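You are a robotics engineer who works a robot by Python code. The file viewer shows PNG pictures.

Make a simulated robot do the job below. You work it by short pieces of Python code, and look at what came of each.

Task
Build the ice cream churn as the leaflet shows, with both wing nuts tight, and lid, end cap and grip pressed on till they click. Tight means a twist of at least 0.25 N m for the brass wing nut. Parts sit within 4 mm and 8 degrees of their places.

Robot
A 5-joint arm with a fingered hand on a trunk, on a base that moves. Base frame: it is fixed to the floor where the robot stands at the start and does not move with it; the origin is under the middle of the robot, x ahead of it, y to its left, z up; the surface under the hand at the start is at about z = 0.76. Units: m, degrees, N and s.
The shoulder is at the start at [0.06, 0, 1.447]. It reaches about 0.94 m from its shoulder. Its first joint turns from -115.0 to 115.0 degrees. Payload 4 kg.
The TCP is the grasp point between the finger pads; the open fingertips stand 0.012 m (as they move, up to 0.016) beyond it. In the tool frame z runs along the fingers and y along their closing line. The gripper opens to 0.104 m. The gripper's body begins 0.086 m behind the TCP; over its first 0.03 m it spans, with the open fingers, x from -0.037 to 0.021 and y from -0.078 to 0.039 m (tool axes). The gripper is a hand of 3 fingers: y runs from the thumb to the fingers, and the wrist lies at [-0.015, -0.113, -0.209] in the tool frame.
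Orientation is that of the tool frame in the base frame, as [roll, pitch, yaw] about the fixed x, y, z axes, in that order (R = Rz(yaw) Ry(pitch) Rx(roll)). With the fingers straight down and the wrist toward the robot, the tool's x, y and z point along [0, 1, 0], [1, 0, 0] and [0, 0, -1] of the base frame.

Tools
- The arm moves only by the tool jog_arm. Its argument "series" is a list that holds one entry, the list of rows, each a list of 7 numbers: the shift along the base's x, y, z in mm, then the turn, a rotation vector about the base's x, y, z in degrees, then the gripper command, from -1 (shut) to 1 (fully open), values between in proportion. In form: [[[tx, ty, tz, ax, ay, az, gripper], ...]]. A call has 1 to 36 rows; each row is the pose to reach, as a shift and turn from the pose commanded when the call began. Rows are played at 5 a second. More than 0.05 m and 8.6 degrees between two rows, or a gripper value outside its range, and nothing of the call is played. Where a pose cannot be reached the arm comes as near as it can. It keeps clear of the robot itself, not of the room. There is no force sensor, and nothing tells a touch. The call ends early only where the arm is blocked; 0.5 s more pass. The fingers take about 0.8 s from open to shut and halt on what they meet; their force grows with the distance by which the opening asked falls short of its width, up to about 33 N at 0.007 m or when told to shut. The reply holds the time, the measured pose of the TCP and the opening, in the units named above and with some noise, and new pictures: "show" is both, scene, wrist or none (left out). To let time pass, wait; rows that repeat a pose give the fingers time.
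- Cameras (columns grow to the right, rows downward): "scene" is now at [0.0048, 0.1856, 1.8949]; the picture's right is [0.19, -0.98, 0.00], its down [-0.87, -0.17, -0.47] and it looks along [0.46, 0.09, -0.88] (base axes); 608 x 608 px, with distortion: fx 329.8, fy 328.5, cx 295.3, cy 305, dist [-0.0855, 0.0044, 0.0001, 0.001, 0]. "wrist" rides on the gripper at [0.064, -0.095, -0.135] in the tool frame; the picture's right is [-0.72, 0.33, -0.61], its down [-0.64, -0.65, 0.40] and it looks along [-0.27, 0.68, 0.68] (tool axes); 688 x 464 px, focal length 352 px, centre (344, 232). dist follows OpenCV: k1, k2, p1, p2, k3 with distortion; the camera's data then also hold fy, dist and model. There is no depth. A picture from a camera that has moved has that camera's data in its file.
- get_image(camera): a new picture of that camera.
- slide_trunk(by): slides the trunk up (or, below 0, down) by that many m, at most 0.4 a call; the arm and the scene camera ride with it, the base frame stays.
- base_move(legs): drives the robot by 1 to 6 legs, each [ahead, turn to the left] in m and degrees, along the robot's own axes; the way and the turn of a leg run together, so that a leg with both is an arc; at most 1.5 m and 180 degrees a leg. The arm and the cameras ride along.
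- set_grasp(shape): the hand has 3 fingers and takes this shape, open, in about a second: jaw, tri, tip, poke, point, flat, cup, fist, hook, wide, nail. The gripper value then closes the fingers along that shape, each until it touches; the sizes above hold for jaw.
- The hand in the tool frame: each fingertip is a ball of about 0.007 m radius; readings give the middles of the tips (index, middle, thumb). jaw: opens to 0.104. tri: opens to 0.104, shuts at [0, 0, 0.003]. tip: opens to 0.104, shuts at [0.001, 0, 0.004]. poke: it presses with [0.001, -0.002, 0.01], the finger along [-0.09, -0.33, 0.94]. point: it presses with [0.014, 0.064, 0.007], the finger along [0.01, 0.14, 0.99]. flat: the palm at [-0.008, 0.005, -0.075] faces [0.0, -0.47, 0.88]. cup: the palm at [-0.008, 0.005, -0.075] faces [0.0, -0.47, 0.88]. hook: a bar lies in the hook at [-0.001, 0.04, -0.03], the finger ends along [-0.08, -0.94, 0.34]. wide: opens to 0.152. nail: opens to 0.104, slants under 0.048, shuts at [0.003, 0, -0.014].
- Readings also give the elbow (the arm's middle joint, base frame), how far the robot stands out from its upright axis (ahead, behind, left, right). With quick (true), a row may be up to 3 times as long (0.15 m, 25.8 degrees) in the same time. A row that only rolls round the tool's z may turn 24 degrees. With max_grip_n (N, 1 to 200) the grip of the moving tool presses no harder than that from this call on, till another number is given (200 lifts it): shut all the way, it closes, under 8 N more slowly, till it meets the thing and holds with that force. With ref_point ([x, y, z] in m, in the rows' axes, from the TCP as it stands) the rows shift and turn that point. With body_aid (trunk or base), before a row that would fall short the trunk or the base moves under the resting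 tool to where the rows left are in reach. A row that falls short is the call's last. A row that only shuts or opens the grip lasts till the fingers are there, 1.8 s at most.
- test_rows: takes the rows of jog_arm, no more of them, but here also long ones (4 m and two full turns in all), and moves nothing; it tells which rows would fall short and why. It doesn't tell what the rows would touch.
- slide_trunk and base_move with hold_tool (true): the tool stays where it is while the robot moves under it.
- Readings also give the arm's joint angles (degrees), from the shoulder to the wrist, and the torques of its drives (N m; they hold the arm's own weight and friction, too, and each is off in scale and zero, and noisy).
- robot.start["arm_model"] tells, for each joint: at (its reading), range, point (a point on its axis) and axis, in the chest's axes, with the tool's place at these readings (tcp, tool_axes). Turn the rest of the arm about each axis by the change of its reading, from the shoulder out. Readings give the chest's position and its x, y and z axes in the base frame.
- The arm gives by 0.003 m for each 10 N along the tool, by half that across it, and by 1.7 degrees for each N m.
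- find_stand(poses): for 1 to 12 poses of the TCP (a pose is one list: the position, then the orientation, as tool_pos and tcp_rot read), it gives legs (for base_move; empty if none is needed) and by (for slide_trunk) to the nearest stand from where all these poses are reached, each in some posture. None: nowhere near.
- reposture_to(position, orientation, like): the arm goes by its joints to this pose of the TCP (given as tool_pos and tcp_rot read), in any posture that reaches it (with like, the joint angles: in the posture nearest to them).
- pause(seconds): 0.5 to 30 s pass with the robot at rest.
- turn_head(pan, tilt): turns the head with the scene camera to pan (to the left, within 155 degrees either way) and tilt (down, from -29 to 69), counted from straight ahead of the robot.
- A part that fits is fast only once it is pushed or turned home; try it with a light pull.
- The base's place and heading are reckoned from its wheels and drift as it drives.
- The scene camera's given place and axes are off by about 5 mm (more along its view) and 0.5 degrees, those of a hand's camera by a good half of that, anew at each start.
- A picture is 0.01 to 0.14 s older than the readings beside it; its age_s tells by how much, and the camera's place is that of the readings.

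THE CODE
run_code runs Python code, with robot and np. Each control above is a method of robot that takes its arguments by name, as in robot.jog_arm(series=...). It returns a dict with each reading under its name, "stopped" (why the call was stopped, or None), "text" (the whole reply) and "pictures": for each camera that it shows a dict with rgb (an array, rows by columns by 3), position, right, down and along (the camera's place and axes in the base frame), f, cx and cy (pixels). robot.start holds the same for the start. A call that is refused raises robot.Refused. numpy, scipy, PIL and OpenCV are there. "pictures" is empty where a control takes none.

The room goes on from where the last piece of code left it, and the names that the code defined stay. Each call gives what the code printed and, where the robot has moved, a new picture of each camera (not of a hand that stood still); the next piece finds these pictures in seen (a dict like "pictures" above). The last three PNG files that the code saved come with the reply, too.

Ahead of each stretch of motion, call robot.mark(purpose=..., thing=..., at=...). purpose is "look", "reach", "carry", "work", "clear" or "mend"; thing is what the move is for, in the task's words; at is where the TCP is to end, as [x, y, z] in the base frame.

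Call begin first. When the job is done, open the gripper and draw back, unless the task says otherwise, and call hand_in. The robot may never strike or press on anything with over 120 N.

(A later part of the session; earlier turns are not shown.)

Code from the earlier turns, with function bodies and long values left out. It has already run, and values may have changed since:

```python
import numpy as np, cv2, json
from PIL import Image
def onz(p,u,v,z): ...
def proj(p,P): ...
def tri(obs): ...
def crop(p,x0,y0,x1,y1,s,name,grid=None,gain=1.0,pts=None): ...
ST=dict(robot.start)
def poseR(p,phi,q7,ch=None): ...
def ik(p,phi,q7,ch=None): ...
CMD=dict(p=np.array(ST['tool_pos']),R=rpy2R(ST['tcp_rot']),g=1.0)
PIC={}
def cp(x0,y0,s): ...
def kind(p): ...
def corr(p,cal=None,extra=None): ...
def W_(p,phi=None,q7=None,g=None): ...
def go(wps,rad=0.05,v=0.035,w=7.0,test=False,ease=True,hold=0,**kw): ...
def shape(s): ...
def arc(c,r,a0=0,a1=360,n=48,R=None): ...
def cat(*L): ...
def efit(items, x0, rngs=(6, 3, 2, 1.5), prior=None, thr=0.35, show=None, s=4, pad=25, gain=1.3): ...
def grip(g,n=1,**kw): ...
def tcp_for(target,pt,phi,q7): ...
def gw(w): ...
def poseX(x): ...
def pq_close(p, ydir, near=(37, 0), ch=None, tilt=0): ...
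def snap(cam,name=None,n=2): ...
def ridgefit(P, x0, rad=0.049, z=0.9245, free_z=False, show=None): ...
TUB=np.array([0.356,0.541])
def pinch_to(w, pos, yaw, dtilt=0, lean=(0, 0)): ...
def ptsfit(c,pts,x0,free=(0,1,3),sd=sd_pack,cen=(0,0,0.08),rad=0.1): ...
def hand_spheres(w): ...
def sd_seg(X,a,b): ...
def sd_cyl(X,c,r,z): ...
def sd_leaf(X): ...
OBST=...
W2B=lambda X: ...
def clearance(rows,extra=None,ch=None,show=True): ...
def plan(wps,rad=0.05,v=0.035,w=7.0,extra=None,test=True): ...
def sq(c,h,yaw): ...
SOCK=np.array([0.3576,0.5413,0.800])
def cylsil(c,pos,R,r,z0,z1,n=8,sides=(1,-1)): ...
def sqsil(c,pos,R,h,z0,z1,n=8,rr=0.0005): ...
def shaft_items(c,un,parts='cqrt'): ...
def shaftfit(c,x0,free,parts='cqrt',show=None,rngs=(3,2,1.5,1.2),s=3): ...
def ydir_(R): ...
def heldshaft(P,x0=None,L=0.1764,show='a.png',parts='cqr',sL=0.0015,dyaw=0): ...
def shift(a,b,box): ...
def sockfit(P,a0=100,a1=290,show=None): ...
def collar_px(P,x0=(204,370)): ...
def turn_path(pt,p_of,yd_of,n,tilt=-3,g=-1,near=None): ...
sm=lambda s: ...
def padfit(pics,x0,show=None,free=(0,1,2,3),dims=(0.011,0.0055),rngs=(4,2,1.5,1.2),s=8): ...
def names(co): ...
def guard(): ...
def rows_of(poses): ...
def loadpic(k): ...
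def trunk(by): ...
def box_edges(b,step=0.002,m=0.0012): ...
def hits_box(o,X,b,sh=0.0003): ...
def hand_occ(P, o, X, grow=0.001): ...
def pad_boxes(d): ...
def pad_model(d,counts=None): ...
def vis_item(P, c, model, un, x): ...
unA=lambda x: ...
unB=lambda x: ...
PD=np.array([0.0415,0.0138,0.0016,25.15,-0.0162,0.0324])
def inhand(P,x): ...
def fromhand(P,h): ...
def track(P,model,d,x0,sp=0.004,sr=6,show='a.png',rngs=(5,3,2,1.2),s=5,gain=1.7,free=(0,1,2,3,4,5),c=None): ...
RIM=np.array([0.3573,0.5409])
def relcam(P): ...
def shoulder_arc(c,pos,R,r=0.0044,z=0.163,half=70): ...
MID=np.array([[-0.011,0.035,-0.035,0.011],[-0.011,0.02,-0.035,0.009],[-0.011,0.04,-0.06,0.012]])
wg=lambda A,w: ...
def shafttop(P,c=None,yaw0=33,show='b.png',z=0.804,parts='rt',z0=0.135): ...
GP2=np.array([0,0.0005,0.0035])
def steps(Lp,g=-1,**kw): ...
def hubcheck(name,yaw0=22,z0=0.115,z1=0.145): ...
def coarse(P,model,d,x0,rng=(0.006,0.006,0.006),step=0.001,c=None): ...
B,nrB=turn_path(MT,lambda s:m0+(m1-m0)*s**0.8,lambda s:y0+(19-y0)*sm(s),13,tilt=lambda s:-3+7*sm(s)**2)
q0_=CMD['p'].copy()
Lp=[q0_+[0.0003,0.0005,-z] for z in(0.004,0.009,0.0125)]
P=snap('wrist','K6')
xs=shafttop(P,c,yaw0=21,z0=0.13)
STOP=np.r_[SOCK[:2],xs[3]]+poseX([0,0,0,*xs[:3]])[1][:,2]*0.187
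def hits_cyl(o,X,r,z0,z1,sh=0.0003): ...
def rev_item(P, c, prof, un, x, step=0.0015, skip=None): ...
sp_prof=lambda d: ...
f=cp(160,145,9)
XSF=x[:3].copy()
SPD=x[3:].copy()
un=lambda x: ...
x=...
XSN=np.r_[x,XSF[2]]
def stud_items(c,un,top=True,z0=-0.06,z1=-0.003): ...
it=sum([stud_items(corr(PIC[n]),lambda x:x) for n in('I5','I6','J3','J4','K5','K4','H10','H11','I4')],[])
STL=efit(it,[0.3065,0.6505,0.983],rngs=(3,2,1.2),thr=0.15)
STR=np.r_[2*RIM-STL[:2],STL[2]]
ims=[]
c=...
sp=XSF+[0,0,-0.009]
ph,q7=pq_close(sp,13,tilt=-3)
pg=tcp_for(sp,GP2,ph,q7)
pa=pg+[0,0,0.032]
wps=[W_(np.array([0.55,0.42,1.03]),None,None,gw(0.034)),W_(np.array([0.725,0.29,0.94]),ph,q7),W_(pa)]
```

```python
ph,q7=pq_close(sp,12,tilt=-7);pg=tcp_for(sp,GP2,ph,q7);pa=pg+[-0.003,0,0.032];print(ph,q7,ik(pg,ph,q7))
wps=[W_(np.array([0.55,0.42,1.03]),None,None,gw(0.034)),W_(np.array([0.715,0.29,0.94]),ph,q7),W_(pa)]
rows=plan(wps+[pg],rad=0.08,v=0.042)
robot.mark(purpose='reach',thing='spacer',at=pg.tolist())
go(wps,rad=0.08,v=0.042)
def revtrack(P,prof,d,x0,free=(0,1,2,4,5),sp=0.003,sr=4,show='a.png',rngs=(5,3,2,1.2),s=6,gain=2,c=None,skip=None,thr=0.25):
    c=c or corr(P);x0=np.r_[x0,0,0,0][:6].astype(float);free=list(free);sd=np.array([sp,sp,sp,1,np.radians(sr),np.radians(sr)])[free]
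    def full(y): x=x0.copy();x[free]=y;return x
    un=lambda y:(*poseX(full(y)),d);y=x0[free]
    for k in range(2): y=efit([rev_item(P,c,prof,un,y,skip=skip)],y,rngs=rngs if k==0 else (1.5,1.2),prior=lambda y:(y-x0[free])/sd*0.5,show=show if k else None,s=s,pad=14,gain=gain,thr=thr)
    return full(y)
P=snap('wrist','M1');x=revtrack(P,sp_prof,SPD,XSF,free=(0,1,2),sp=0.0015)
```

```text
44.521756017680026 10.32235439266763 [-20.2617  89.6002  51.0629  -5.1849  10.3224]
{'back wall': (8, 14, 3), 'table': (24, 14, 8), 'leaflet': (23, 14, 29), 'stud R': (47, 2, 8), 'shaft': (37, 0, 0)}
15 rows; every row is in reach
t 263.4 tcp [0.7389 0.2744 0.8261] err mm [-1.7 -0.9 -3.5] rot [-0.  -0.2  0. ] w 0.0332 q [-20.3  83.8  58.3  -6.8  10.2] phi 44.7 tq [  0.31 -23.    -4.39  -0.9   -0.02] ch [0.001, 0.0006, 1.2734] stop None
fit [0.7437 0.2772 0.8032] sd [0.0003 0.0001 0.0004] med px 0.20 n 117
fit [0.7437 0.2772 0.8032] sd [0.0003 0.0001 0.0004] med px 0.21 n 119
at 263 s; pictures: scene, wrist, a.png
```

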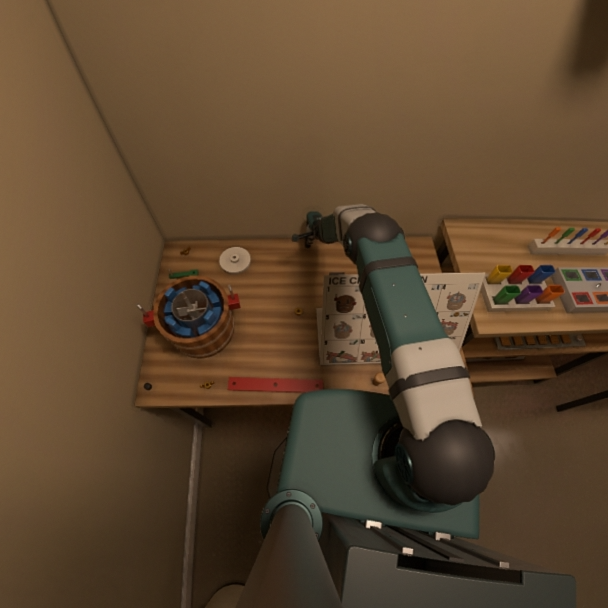

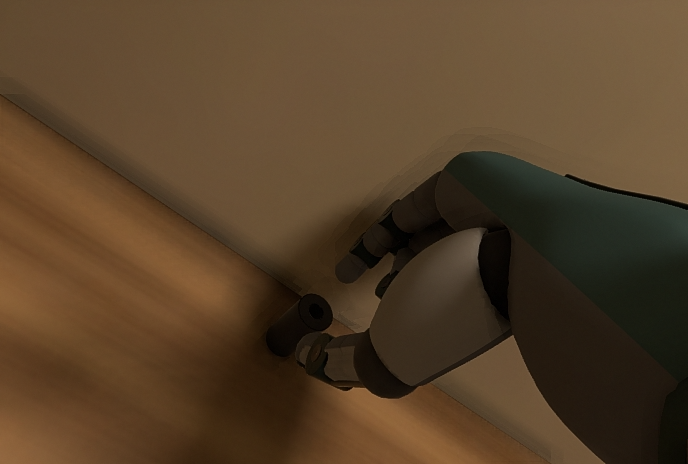

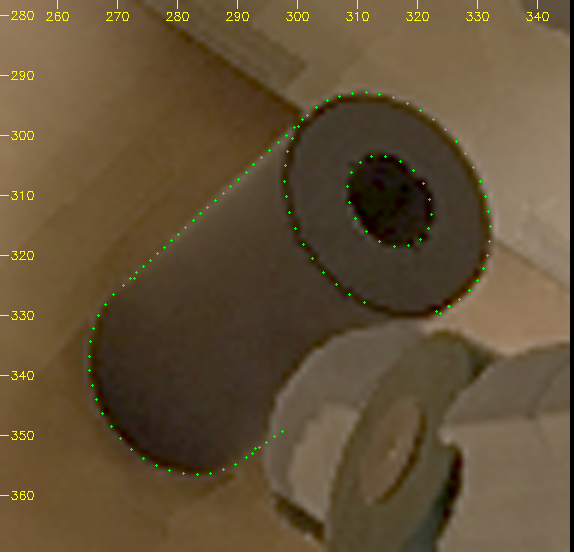

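```python
GP3=np.array([0.0001,-0.0015,0.0036])
pg=tcp_for(x[:3]+[0,0,-0.009],GP3,ph,q7);d=pg-P['tp'];print(d)
q0_=CMD['p'].copy();steps([q0_+d*[0.7,0.7,0.2],q0_+d*[1,1,0.6],q0_+d],g=CMD['g'])
P=snap('wrist','M2');x=revtrack(P,sp_prof,SPD,x,free=(0,1,2),sp=0.0015,show='b.png');o=P['tR'].T@(x[:3]+[0,0,-0.009]-P['tp']);print('spacer in tool',o)
assert abs(o[0])<0.0018
grip(-1,max_grip_n=6);print(ST['fingertips'])
P=snap('wrist','M3');xg=revtrack(P,sp_prof,SPD,x);HP=inhand(P,xg);print(HP[0])
```

```text
[ 0.0062  0.0025 -0.0279]
t 264.4 tcp [0.7464 0.277  0.7982] err mm [-0.3 -0.9 -3.4] rot [-0.  -0.2 -0. ] w 0.0332 q [-20.3  90.   50.   -4.7  10.2] phi 44.7 tq [  0.51 -23.01  -4.44  -0.88   0.03] ch [0.0011, 0.0006, 1.2734] stop None
fit [0.7451 0.2765 0.8038] sd [0.0004 0.0001 0.0004] med px 0.33 n 96
fit [0.7452 0.2765 0.8037] sd [0.0004 0.0001 0.0004] med px 0.33 n 94
spacer in tool [-0.0007 -0.0015  0.0033]
t 265.9 tcp [0.7462 0.2769 0.7982] err mm [-0.5 -1.  -3.5] rot [-0.1 -0.2 -0. ] w 0.0195 q [-20.3  90.   50.1  -4.8  10.2] phi 44.7 tq [  0.4  -22.62  -4.55  -0.86  -0.01] ch [0.001, 0.0006, 1.2734] stop None
[[0.0003, 0.0145, 0.0035], [-0.0086, -0.0027, -0.0507], [0.0001, -0.0178, 0.0016]]
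fit [ 0.7432  0.2757  0.8043  0.0114 -0.0163] sd [0.0006 0.0001 0.0006 0.0029 0.0067] med px 0.23 n 99
fit [ 0.7443  0.2757  0.8034  0.0103 -0.0045] sd [0.0006 0.0001 0.0006 0.0032 0.0062] med px 0.24 n 93
[-0.0002 -0.0013 -0.0054]
at 266 s; pictures: scene, wrist, b.png, a.png
```

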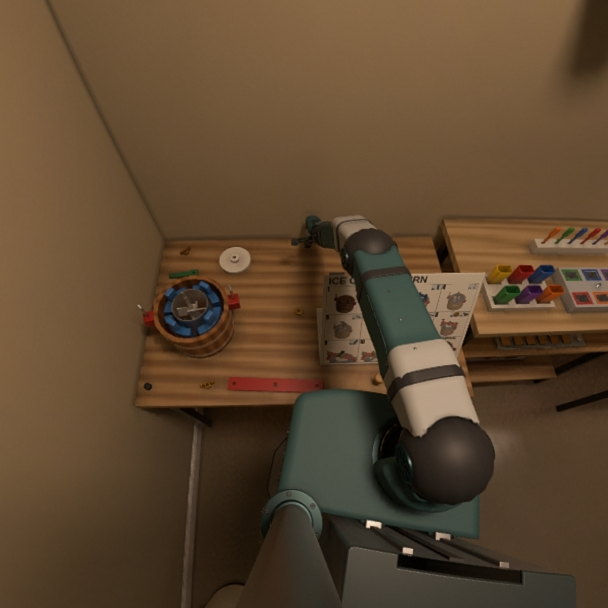

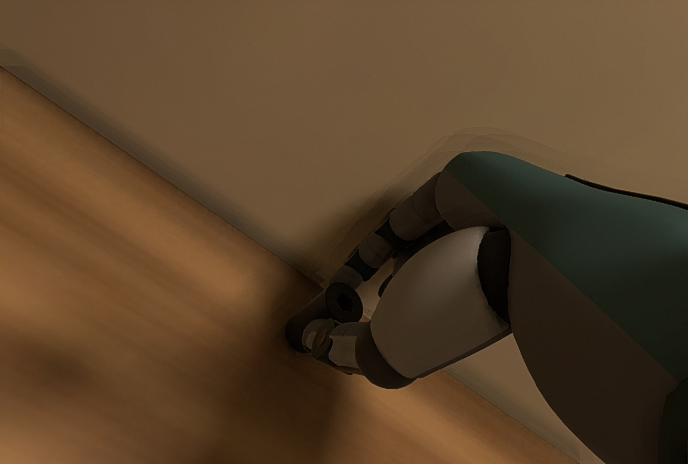

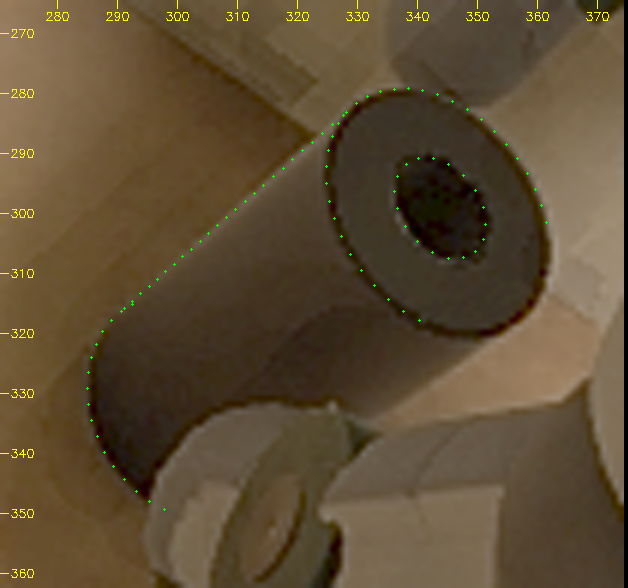

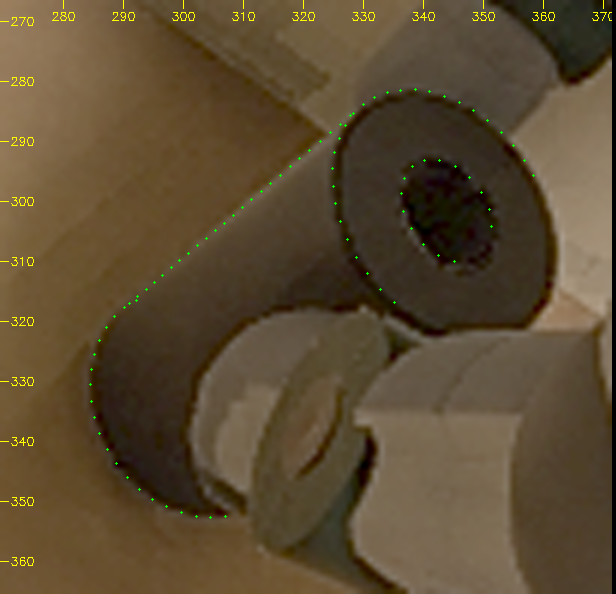

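```python
def hand_occ(P,o,X,grow=0.0005):
    if 'tp' not in P: return np.zeros(len(X),bool)
    t=np.array(P['st']['fingertips'][2]);h=-t[1];Sx=[]
    for a,ra,b,rb,n in[(t+[0,-0.001,0],0.0075,t+[0,-0.012,-0.014],0.009,4),(t+[0,-0.012,-0.014],0.008,[0,-0.036-0.45*h,-0.045],0.011,5),([0,-0.032-0.45*h,-0.055],0.016,[-0.005,-0.052,-0.10],0.025,5)]:
        for s in np.linspace(0,1,n): Sx.append([*(np.array(a)+(np.array(b)-a)*s),ra+(rb-ra)*s+grow])
    Sx=np.array(Sx);C=Sx[:,:3]@P['tR'].T+P['tp'];D=X-o;Ln=np.linalg.norm(D,axis=1);D=D/Ln[:,None];tt=D@(C-o).T
    dist=np.sqrt(np.maximum(((C-o)**2).sum(1)[None]-tt**2,0));return ((dist<Sx[:,3])&(tt<Ln[:,None]+0.002)).any(1)
xg=revtrack(P,sp_prof,SPD,np.r_[xg[:2],0.8035],free=(0,1,4,5),show='c.png');HP=inhand(P,xg);print(HP[0])
bot=HP[0]+HP[1]@[0,0,-SPD[1]]
p1=tcp_for(STL+[0,0,0.021],bot,ph,q7);print(p1)
wps=[CMD['p']+[-0.012,0.002,0.08],np.array([0.66,0.39,0.98]),np.array([0.47,0.59,1.06]),np.r_[p1[:2]+[0.04,-0.012],p1[2]+0.016],p1]
ex=np.array([[*(HP[0]+HP[1]@[0,0,-z]),0.013] for z in(0.01,0.032)])
rows=plan(wps,rad=0.06,v=0.042,extra=ex)
robot.mark(purpose='carry',thing='spacer',at=[0.3067,0.6514,0.945])
go(wps,rad=0.06,v=0.042)
P=snap('wrist','M4');c=corr(P);print(ST['fingertips'])
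xp=revtrack(P,sp_prof,SPD,fromhand(P,HP),sp=0.0007,sr=3);print('slip',inhand(P,xp)[0]-HP[0])
crop(P,230,280,340,400,8,'b.png',grid=10,gain=1.5,pts=proj(c,arc(STL,0.003,n=12)[0]));
```

```text
fit [ 0.7442  0.2755  0.0133 -0.004 ] sd [0.0001 0.0001 0.003  0.0036] med px 0.27 n 120
fit [ 0.7442  0.2755  0.0133 -0.0039] sd [0.0001 0.0001 0.003  0.0036] med px 0.27 n 120
[-0.0003 -0.0014 -0.0055]
[0.3073 0.6533 1.0391]
{'left wall': (49, 17, 3), 'back wall': (17, 0, 3), 'table': (18, 0, 28), 'leaflet': (41, 0, 30), 'stud L': (16, 17, 28)}
18 rows; every row is in reach
t 270.0 tcp [0.307 0.653 1.036] err mm [-0.2 -0.2 -3.1] rot [ 0.3 -0.2  0. ] w 0.0188 q [-67.6  50.5  86.7  -2.1  10.2] phi 44.9 tq [ -0.03 -20.63  -4.8   -0.99   0.1 ] ch [0.001, 0.0008, 1.2734] stop None
[[0.0003, 0.0145, 0.0035], [-0.0089, -0.0022, -0.058], [0.0001, -0.0178, 0.0016]]
fit [0.3066 0.6509 1.0411 0.0226 0.015 ] sd [0.0003 0.0002 0.0003 0.0032 0.0039] med px 0.10 n 121
fit [0.3066 0.6509 1.0411 0.0226 0.015 ] sd [0.0003 0.0002 0.0003 0.0032 0.0039] med px 0.10 n 121
slip [ 0.0001  0.0001 -0.0002]
at 270 s; pictures: scene, wrist, c.png, a.png, b.png
```

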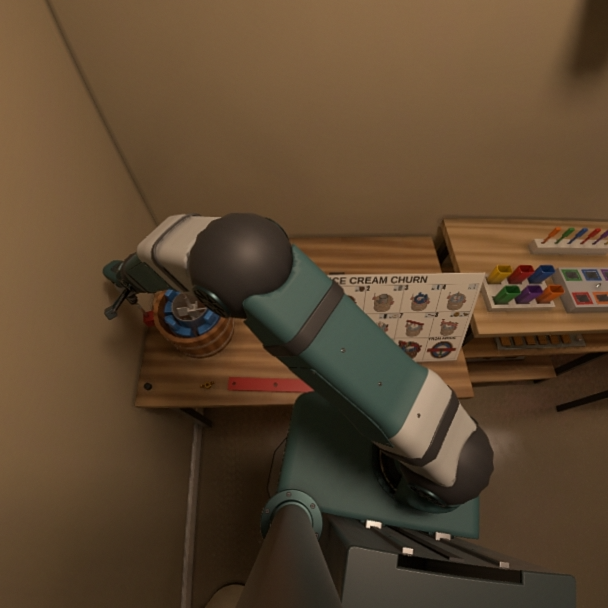

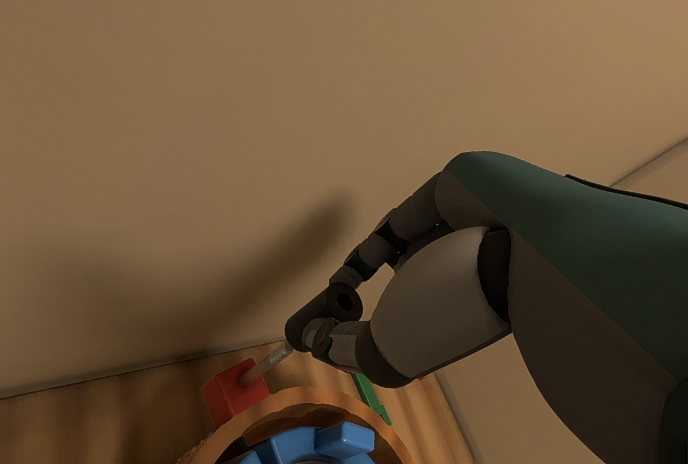

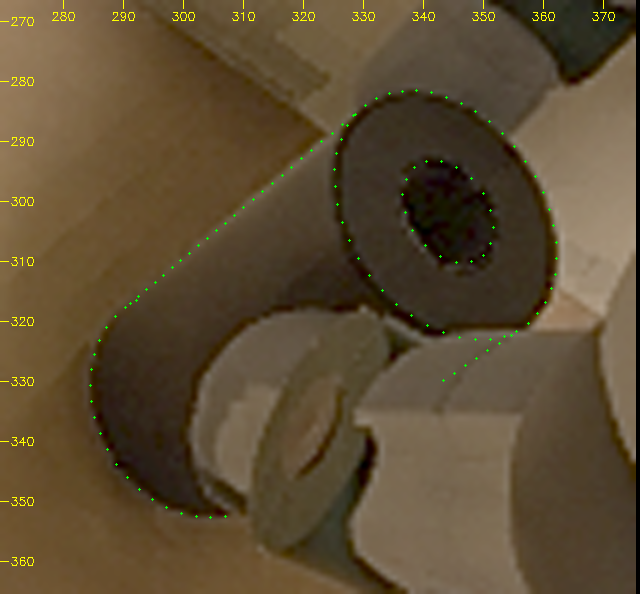

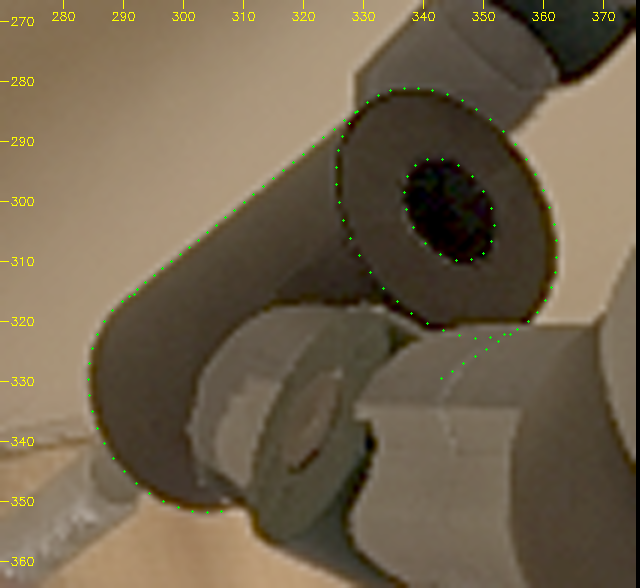

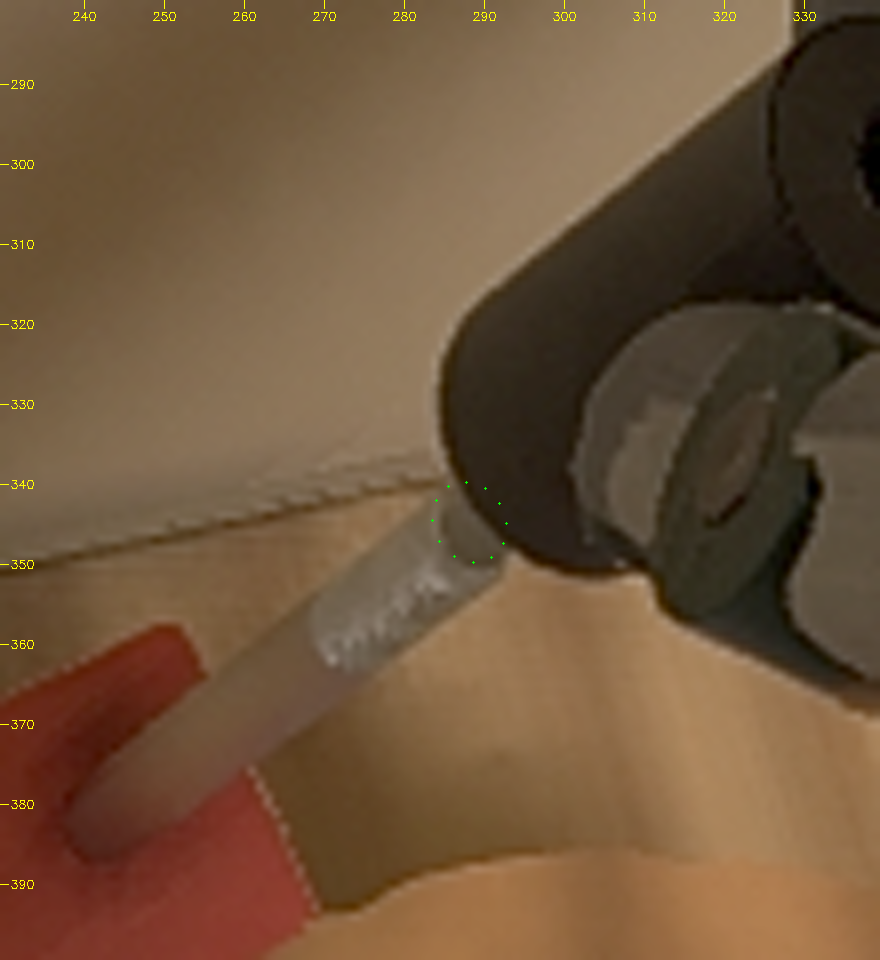

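```python
def studfit(c,S,z0=-0.06,z1=-0.003,a=100,show=None):
    az=np.degrees(np.arctan2(*(c['position']-S)[[1,0]]));un=lambda x:np.r_[x,S[2]]
    it=stud_items(c,un,False,z0,z1)+([(c,lambda x:arc(un(x),0.003,az-a,az+a,n=10))] if a else [])
    return un(efit(it,S[:2],rngs=(2.5,1.5,1.2),thr=0.15,prior=lambda x:(x-S[:2])/0.001*0.5,show=show,s=8))
s=studfit(c,STL,a=70);pp,Rp=poseX(xp);b=pp-Rp[:,2]*SPD[1];d=np.r_[(s-b)[:2],0];print(s,b,d)
q0_=CMD['p'].copy();gap=b[2]-s[2]
steps([q0_+d+[0,0,-z] for z in(0.004,0.010,gap-0.002,gap+0.001,gap+0.004,gap+0.008)])
P=snap('wrist','M5');c=corr(P);print(ST['fingertips'])
xq=revtrack(P,sp_prof,SPD,fromhand(P,inhand(PIC['M4'],xp)),sp=0.002,sr=4,rngs=(7,4,2,1.2));print('slip',inhand(P,xq)[0]-HP[0])
s2=studfit(c,STL,z1=-0.03,a=0);pp,Rp=poseX(xq);print(s2,pp-Rp[:,2]*SPD[1])
```

```text
fit [0.3071 0.6509] sd [0.0001 0.0001] med px 0.07 n 52
[0.3071 0.6509 0.9819] [0.306  0.6518 0.9996] [ 0.0012 -0.0009  0.    ]
t 271.6 tcp [0.3065 0.6519 1.0116] err mm [-1.9 -0.5 -1.8] rot [ 0.3 -0.3  0.1] w 0.0167 q [-67.5  53.3  86.2  -4.4  10.2] phi 44.9 tq [  0.38 -20.28  -5.24  -1.01   0.  ] ch [0.0009, 0.0007, 1.2734] stop None
[[-0.0001, 0.0125, 0.0037], [-0.0097, -0.0016, -0.0589], [-0.0012, -0.0175, 0.0029]]
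fit [0.3068 0.6489 1.016  0.0501 0.0163] sd [0.0003 0.0002 0.0004 0.0032 0.0044] med px 0.09 n 120
fit [0.3068 0.649  1.016  0.0495 0.0168] sd [0.0003 0.0002 0.0004 0.0032 0.0044] med px 0.09 n 118
slip [-0.0007 -0.0005  0.0003]
fit [0.3071 0.6516] sd [0.0008 0.0006] med px 0.09 n 42
[0.3071 0.6516 0.9819] [0.3061 0.651  0.9746]
at 272 s; pictures: scene, wrist, a.png
```

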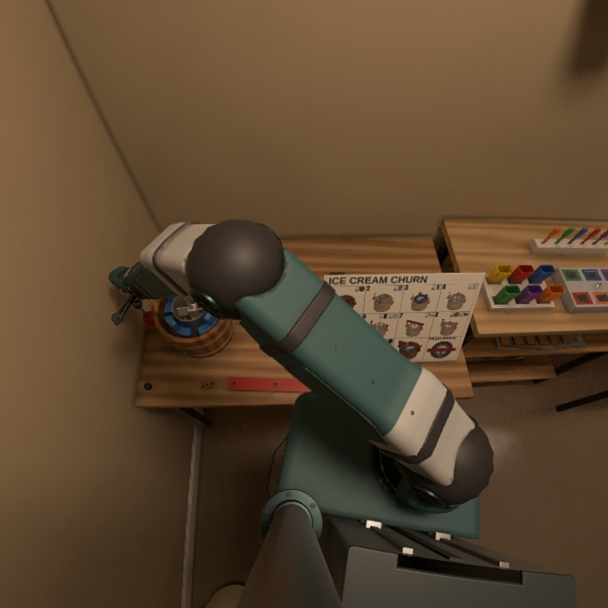

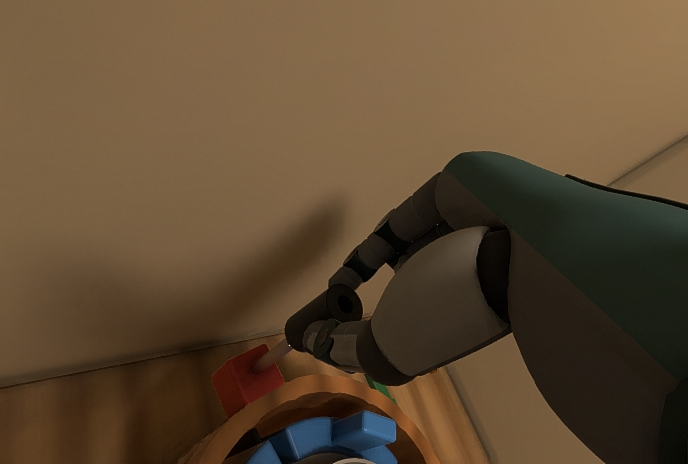

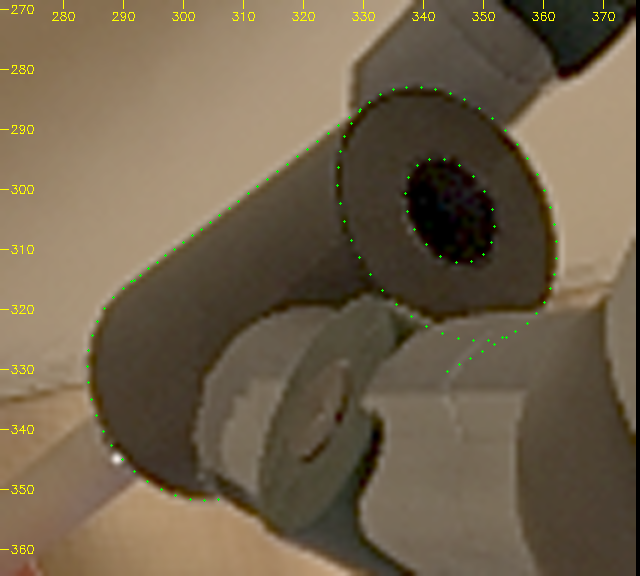

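```python
q0_=CMD['p'].copy();d=np.array([0.0002,0.0017,0])
Lp=[q0_+d*min(1,(i+1)/2)+[0,0,-z] for i,z in enumerate((0.005,0.013,0.025,0.040,0.054,0.061))]
clearance([(p,poseR(p,ph,q7)[0],gw(0.036)) for p in Lp],MID[1:])
steps(Lp)
robot.mark(purpose='clear',thing='spacer',at=(Lp[-1]+[0,0,0.075]).tolist())
grip(gw(0.036))
go([CMD['p']+[0,0,0.04],CMD['p']+[0.006,-0.016,0.075]],v=0.03,rad=0.02)
P=snap('wrist','M6');c=corr(P)
x=revtrack(P,sp_prof,SPD,np.r_[STL[:2],0.952],free=(0,1,2),sp=0.001);ridgefit(P,TUB)
```

```text
{'left wall': (41, 1, 3), 'tub': (30, 5, 8), 'stud L': (7, 3, 8), 'can': (56, 5, 8), 'tabs': (28, 5, 8)}
t 273.3 tcp [0.3063 0.6532 0.9505] err mm [-2.3 -0.9 -1.8] rot [-0.  -0.1  0.1] w 0.0166 q [-67.6  61.1  82.7  -8.3  10.3] phi 44.5 tq [  2.44 -20.94  -3.9   -0.82  -0.11] ch [0.0005, 0.0008, 1.2733] stop None
t 274.4 tcp [0.308  0.6534 0.9499] err mm [-0.7 -0.7 -2.5] rot [-0.  -0.1  0. ] w 0.0347 q [-67.5  61.2  82.5  -8.2  10.3] phi 44.5 tq [ -0.09 -21.3   -4.5   -0.86   0.06] ch [0.001, 0.0007, 1.2734] stop None
t 275.6 tcp [0.3141 0.6366 1.0246] err mm [-0.5 -1.5 -2.7] rot [ 0.1 -0.2  0.1] w 0.0348 q [-66.5  50.2  89.7  -4.6  10.1] phi 44.7 tq [  0.28 -19.27  -5.05  -0.76  -0.02] ch [0.0009, 0.0008, 1.2734] stop None
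fit [0.3064 0.6502 0.9522] sd [0.0002 0.0002 0.0005] med px 0.13 n 140
fit [0.3064 0.6502 0.9522] sd [0.0002 0.0002 0.0005] med px 0.13 n 140
can rim [0.3571 0.5403 0.9245] n 28 med 0.10
at 276 s; pictures: scene, wrist, a.png
```

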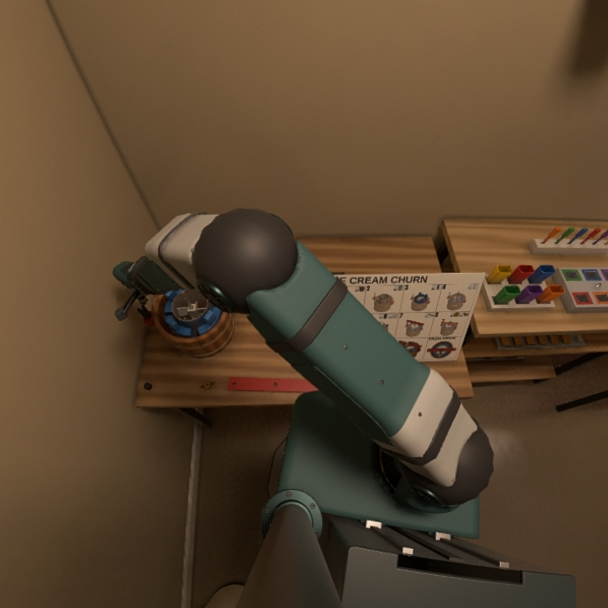

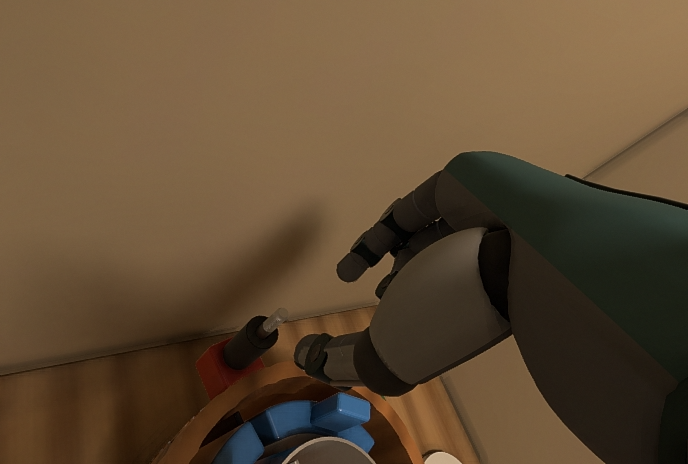

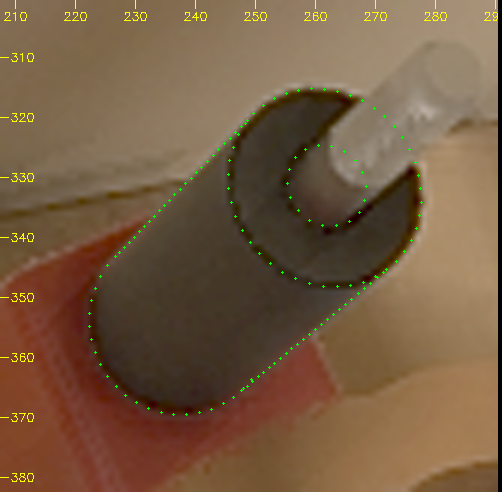

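```python
c=corr(PIC['G1']);g1=onz(c,186,107,0.81);c2=corr(PIC['G2']);print(tri([(c,187,106),(c2,203,33)]))
GRIP=np.array([0.283,0.018])
OBST['grip']=lambda X:np.hypot(np.hypot(X[:,0]-GRIP[0],X[:,1]-GRIP[1]),np.maximum(X[:,2]-0.80,0))-0.016
sp=XSN+[0,0,-0.009]
ph,q7=pq_close(sp,-22,tilt=-3);pg=tcp_for(sp,GP3,ph,q7);pa=pg+[0,0,0.032];print(ph,q7,ik(pg,ph,q7),ik(pa,ph,q7))
wps=[W_(np.array([0.30,0.50,1.04])),W_(np.array([0.30,0.22,1.0]),ph,q7),W_(np.array([0.31,-0.03,0.90])),W_(pa)]
try: rows=plan(wps+[pg],rad=0.08,v=0.042);print(robot.test_rows(series=[rows_of(rows[:36])])['text']);print(np.round([ik(r[0],ph,q7) for r in rows[::2]]))
except Exception as e: print(e)
```

```text
(array([ 0.2874, -0.0244,  0.8033]), [array([-0.6, -0.6]), array([0.6, 0.6])])
40.09180898665076 4.576231351882637 [ 18.4322  80.2206 140.1473 -80.4597   4.5762] [ 18.4322  74.3686 145.243  -79.7034   4.5762]
IK? [ 0.3     0.3151  1.0136 41.5957  6.527  -0.3077] [-49.9622  26.6622 146.8139 -35.0718   6.527 ]
ik
at 276 s; pictures: none, as the robot has not moved
```

```python
GRIP=np.array([0.2874,-0.0244])
crop(PIC['F1'],35,20,215,185,6,'a.png',grid=10,gain=1.3);
for n in PIC:
    if kind(PIC[n])=='wrist':
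        c=corr(PIC[n]);Lp=np.array([0.625,0.514,0.78]);uv=proj(c,[Lp]);z=(Lp-c['position'])@c['along']
        if z>0.05 and (uv>8).all() and (uv[:,0]<680).all() and (uv[:,1]<456).all(): print(n,uv[0].round(),round(z,2),np.round(np.degrees(np.arcsin((c['position'][2]-0.78)/np.linalg.norm(c['position']-Lp)))),end='; ')
a=crop(PIC['L2'],165,220,225,260,10,None,gain=1.4);b=crop(PIC['L2'],80,215,180,300,7,None,gain=1.4)
Image.fromarray(np.hstack([np.pad(a,((0,b.shape[0]-a.shape[0]),(0,0),(0,0))),b])).save('b.png')
```

```text
W0 [316. 102.] 0.64 33.0; C4 [353. 402.] 0.52 51.0; C5 [441. 373.] 0.43 39.0; C6 [456. 369.] 0.41 36.0; D5 [415. 426.] 0.5 43.0; D6 [466. 419.] 0.44 36.0; D7 [473. 419.] 0.44 35.0; D8 [455. 421.] 0.45 37.0; D9 [486. 438.] 0.42 34.0; D10 [467. 452.] 0.42 34.0; D11 [437. 448.] 0.45 37.0; E3 [269. 388.] 0.49 53.0; E4 [268. 388.] 0.49 53.0; E5 [349. 384.] 0.4 41.0; E6 [356. 387.] 0.4 40.0; E7 [328. 388.] 0.42 44.0; F1 [139.  99.] 0.28 53.0; F2 [133.  96.] 0.28 53.0; F3 [325. 377.] 0.56 47.0; F4 [387. 370.] 0.47 35.0; F5 [370. 372.] 0.49 38.0; F6 [404. 376.] 0.46 33.0; F7 [372. 379.] 0.49 38.0; G4 [286. 229.] 0.36 47.0; G5 [286. 229.] 0.36 47.0; G6 [308. 223.] 0.39 43.0; G10 [372. 424.] 0.46 48.0; H6 [386. 395.] 0.48 45.0; H7 [391. 394.] 0.47 44.0; H8 [391. 394.] 0.47 44.0; H9 [391. 394.] 0.47 44.0; H10 [398. 391.] 0.46 43.0; H11 [467. 294.] 0.46 45.0; H12 [441. 329.] 0.5 48.0; H11b [469. 293.] 0.46 44.0; I3 [406. 373.] 0.49 46.0; I4 [430. 366.] 0.46 42.0; I5 [479. 308.] 0.42 38.0; I6 [483. 211.] 0.42 42.0; I7 [399. 356.] 0.49 46.0; J1 [412. 253.] 0.43 14.0; J2 [434. 260.] 0.41 11.0; J6 [366. 392.] 0.48 44.0; K3 [373. 410.] 0.47 45.0; K4 [389. 407.] 0.45 42.0; K5 [480. 236.] 0.43 43.0; K6 [398. 355.] 0.49 46.0;
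at 276 s; pictures: a.png, b.png
```

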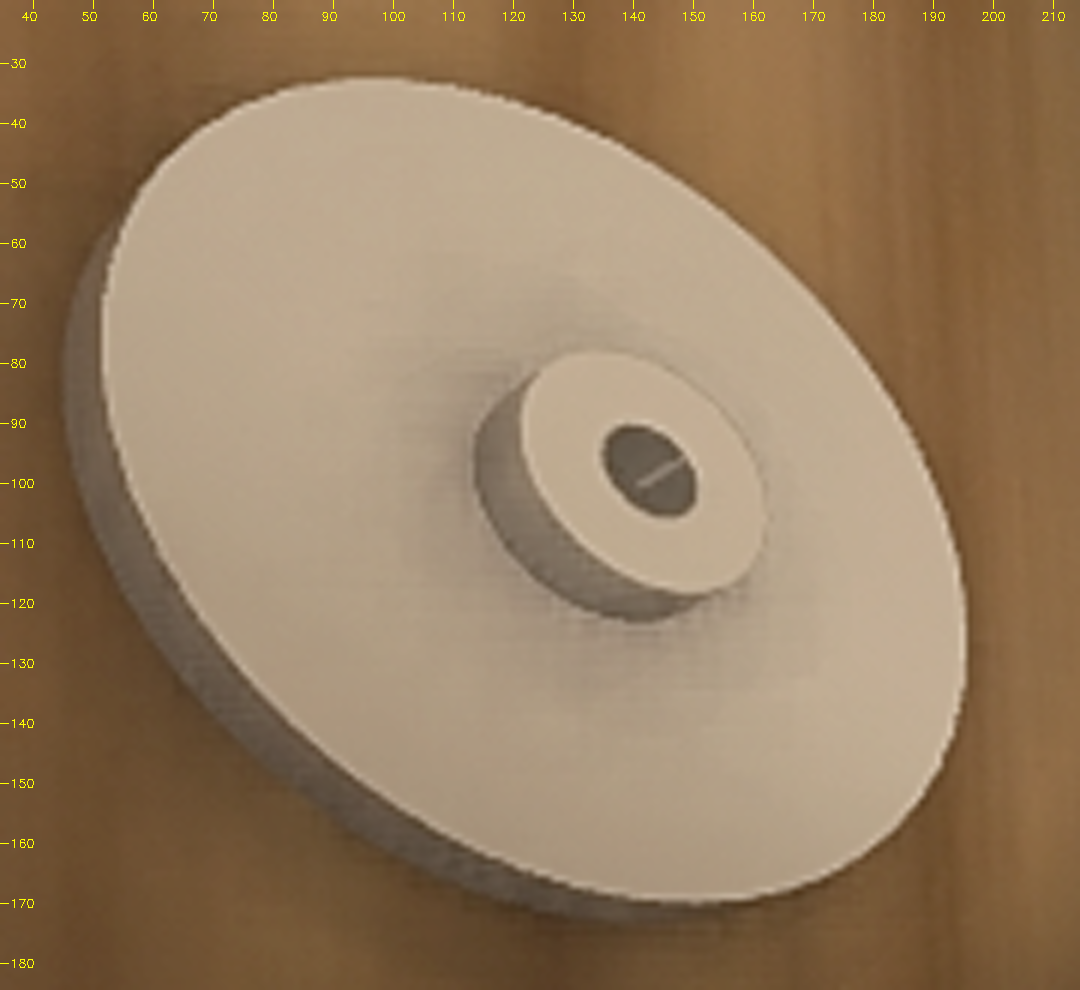

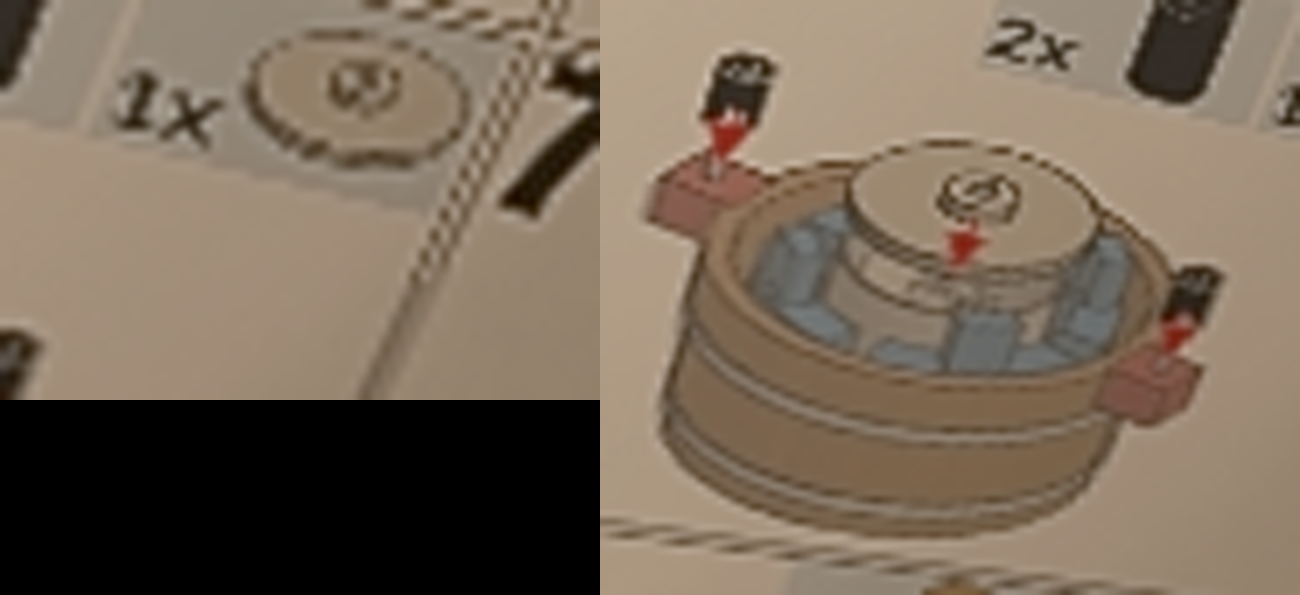

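```python
lid_prof=lambda d:([(d[0],-d[1],0),(d[2],-d[1]-d[3],-d[1])],[(d[4],0)])   # boss R, boss H, disc R, disc H, bore R ; origin: boss top
c=corr(PIC['F1']);f=cp(35,20,6);print(onz(c,*f(650,470),0.786))
x=np.r_[onz(c,*f(650,470),0.786),0.014,0.012,0.053,0.014,0.0053];un=lambda x:(x[:3],np.eye(3),x[3:])
for k in range(3): x=efit([rev_item({},corr(PIC[n]),lid_prof,un,x,step=0.003) for n in('F1','G4','K3')],x,rngs=(6,4,3) if k==0 else(2,1.2),show='a.png',s=4,pad=6,gain=1.3,thr=0.25)
XL=x[:3].copy();LD=x[3:].copy();print('bottom',XL[2]-LD[1]-LD[3])
```

```text
[0.6251 0.513  0.786 ]
fit [0.6258 0.5138 0.7844 0.0158 0.0123 0.0545 0.0119 0.0061] sd [0.0001 0.0001 0.0002 0.0001 0.0002 0.0001 0.0002 0.0001] med px 0.43 n 652
fit [0.6258 0.5138 0.7844 0.0159 0.0124 0.0546 0.0118 0.0061] sd [0.0001 0.0001 0.0002 0.0001 0.0002 0.     0.0002 0.0001] med px 0.29 n 643
fit [0.6258 0.5138 0.7844 0.0159 0.0123 0.0546 0.0118 0.0061] sd [0.0001 0.0001 0.0002 0.0001 0.0002 0.     0.0002 0.0001] med px 0.29 n 643
bottom 0.7602475078037945
at 276 s; pictures: a.png
```

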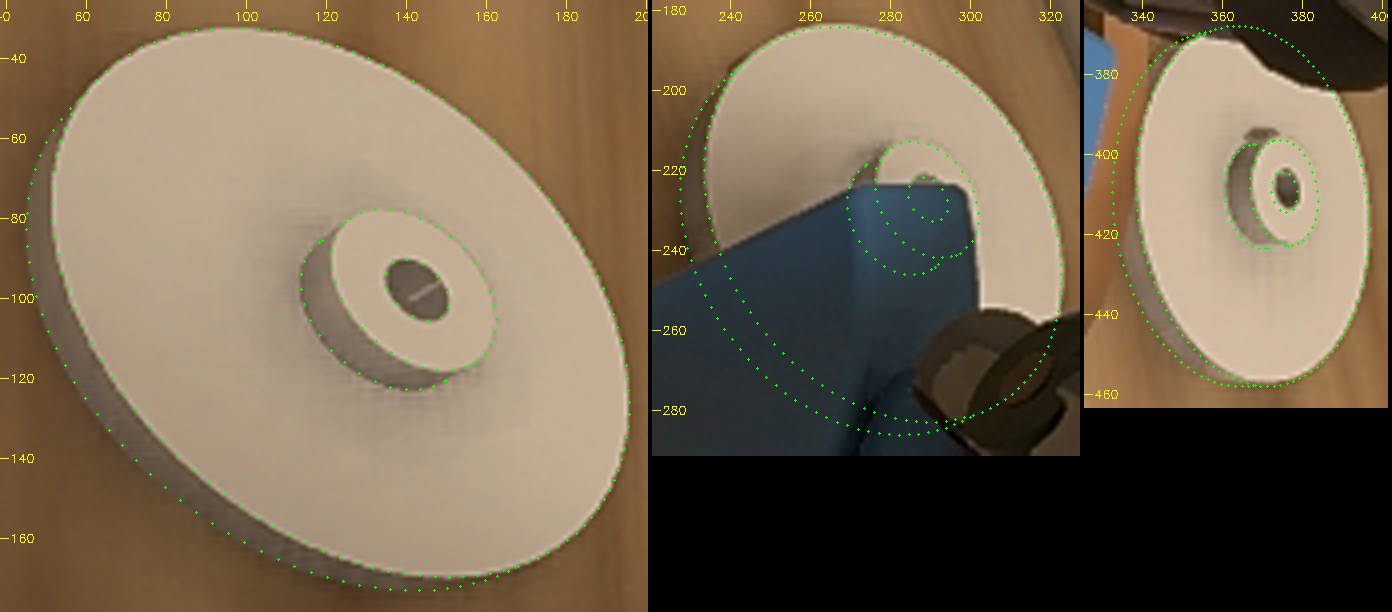

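```python
OBST.pop('lid',None)
GJ=np.array([-0.0022,-0.001,0.0035])
tgt=XL+[0,0,-0.0035]
ph,q7=pq_close(tgt,42.3,tilt=-2);pg=tcp_for(tgt,GJ,ph,q7);pa=pg+[0,0,0.035];BY=-0.085
ch=(np.array([0,0,1.2734+BY]),0.);print(ph,q7,ik(pg,ph,q7,ch));clearance([(pg,poseR(pg,ph,q7)[0],gw(0.05))],ch=ch)
robot.mark(purpose='reach',thing='lid',at=pg.tolist())
wps=[W_(np.array([0.48,0.60,1.04]),None,None,gw(0.05)),W_(np.array([0.60,0.53,0.98]),ph,q7),W_(pa-[0,0,BY])]
g_=CMD['g'];CMD['g']=1;rows=plan(wps,rad=0.07,v=0.042);CMD['g']=g_
```

```text
39.005860824560486 -1.406668997800575 [-41.3422  85.6237  42.0881  13.2824  -1.4067]
{'table': (12, 0, 8), 'tub': (24, 0, 23), 'stud R': (52, 0, 28), 'tabs': (46, 0, 23)}
{'left wall': (48, 0, 0), 'shaft': (43, 1, 8)}
11 rows; every row is in reach
at 276 s; pictures: scene, wrist
```

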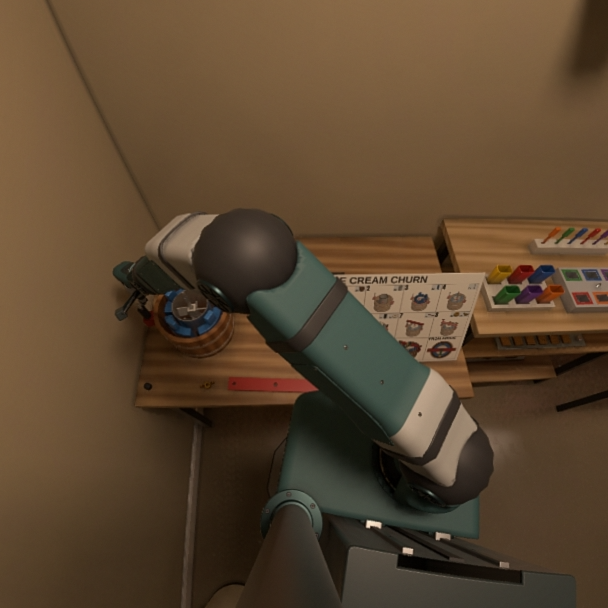

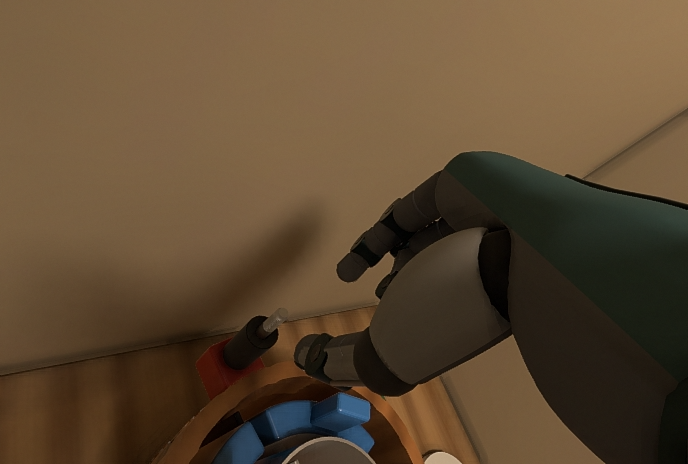

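```python
shape('jaw')
go(wps,rad=0.07,v=0.042)
trunk(BY)
P=snap('wrist','N1');print(ST['fingertips'])
x=revtrack(P,lid_prof,LD,XL,free=(0,1,2),sp=0.0015,s=4,gain=1.3)
```

```text
jaw 0.0941 [[0.0063, 0.0574, 0.0026], [-0.0111, 0.0523, 0.0051], [0.0003, -0.0589, 0.0023]]
t 279.4 tcp [0.6232 0.5155 0.902 ] err mm [-1.8 -0.5 -2.4] rot [-0.1 -0.   0.1] w 0.0507 q [-41.4  79.7  48.4  12.9  -1.5] phi 39.0 tq [  0.43 -23.78  -5.28  -0.82  -0.03] ch [0.001, 0.0006, 1.2734] stop None
t 281.1 tcp [0.6227 0.5163 0.8185] err mm [-0.9  0.5  1.4] rot [ 0.  -0.1  0.1] w 0.0507 q [-41.4  79.2  48.9  12.8  -1.5] phi 39.1 tq [  0.47 -23.11  -5.82  -0.76  -0.01] ch [-0.0004, 0.0003, 1.1862] stop None
[[0.0061, 0.0318, 0.0037], [-0.0107, 0.0327, 0.0043], [-0.0002, -0.0329, 0.0036]]
fit [0.6262 0.5136 0.7848] sd [0.0001 0.     0.0001] med px 0.18 n 275
fit [0.6262 0.5136 0.7848] sd [0.0001 0.     0.0001] med px 0.18 n 274
at 281 s; pictures: scene, wrist, a.png
```

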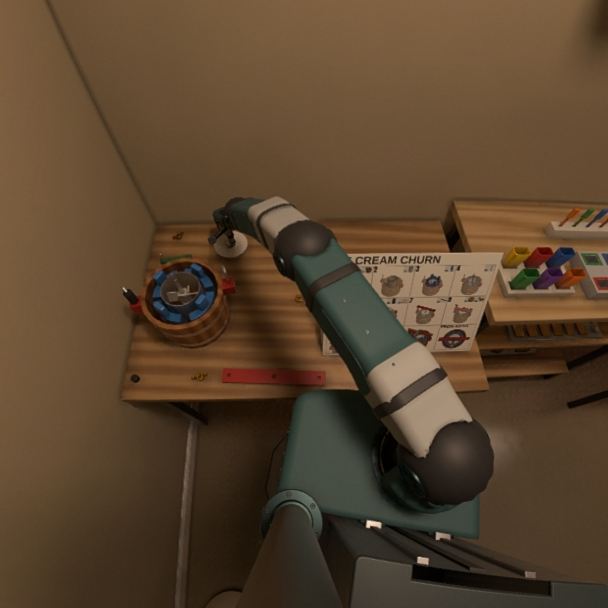

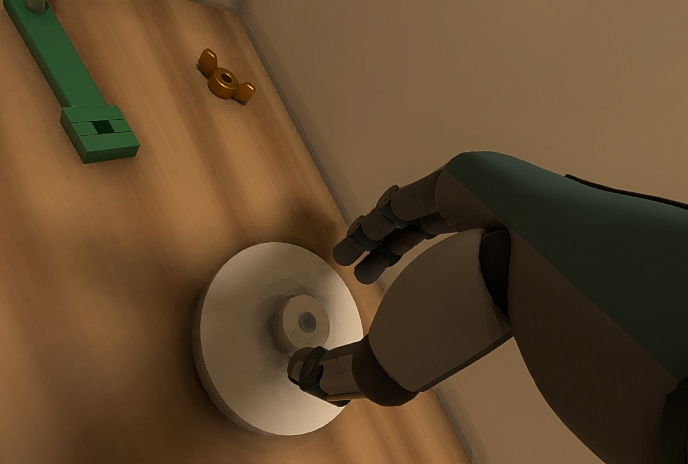

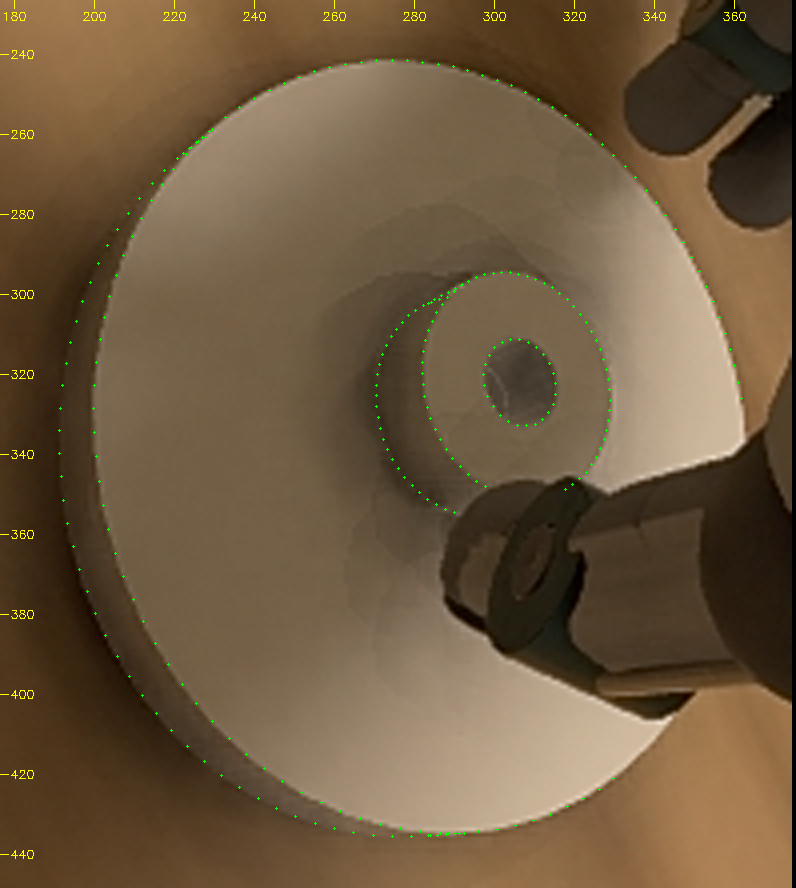

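```python
pg=tcp_for(x[:3]+[0,0,-0.0045],GJ,ph,q7);d=pg-P['tp'];print(d,ik(pg,ph,q7))
q0_=CMD['p'].copy();steps([q0_+d*[0.6,0.6,0.2],q0_+d*[1,1,0.55],q0_+d*[1,1,0.85],q0_+d],g=CMD['g'])
P=snap('wrist','N2');x=revtrack(P,lid_prof,LD,x,free=(0,1,2),sp=0.0015,show=None);o=P['tR'].T@(x[:3]+[0,0,-0.0045]-P['tp']);print('boss in tool',o)
assert np.abs(o-GJ).max()<0.003
grip(-1,max_grip_n=9);print(ST['fingertips'])
P=snap('wrist','N3');xg=revtrack(P,lid_prof,LD,x,s=4,gain=1.5);HP=inhand(P,xg);print(HP[0])
```

```text
[ 0.0027 -0.0001 -0.0343] [-41.2705  85.3875  42.2715  13.3351  -1.4067]
t 282.3 tcp [0.624  0.5153 0.785 ] err mm [-2.3 -0.4  2.2] rot [-0.1 -0.1  0.2] w 0.0506 q [-41.3  85.   43.   13.1  -1.6] phi 38.9 tq [ -0.27 -20.68  -4.4   -0.42   0.02] ch [-0.0006, 0.0001, 1.1863] stop None
fit [0.6257 0.5128 0.7851] sd [0.0001 0.     0.0001] med px 0.19 n 280
fit [0.6257 0.5128 0.7851] sd [0.0001 0.     0.0001] med px 0.19 n 282
boss in tool [-0.0025 -0.0004  0.0044]
t 283.6 tcp [0.6236 0.5149 0.7854] err mm [-2.7 -0.8  2.6] rot [-0.2 -0.   0.1] w 0.031 q [-41.3  84.9  43.   13.3  -1.5] phi 38.8 tq [  0.35 -20.72  -4.23  -0.63  -0.03] ch [-0.0008, 0.0, 1.1862] stop None
[[0.006, 0.0225, 0.0042], [-0.0113, 0.0233, 0.0033], [-0.0007, -0.0259, 0.0035]]
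fit [ 0.6266  0.5137  0.7853 -0.0051 -0.0107] sd [0.0001 0.     0.0001 0.0026 0.0024] med px 0.19 n 267
fit [ 0.6266  0.5137  0.7853 -0.0058 -0.0116] sd [0.0001 0.     0.0001 0.0026 0.0026] med px 0.18 n 268
[-0.0028  0.0014  0.0003]
at 284 s; pictures: scene, wrist, a.png
```

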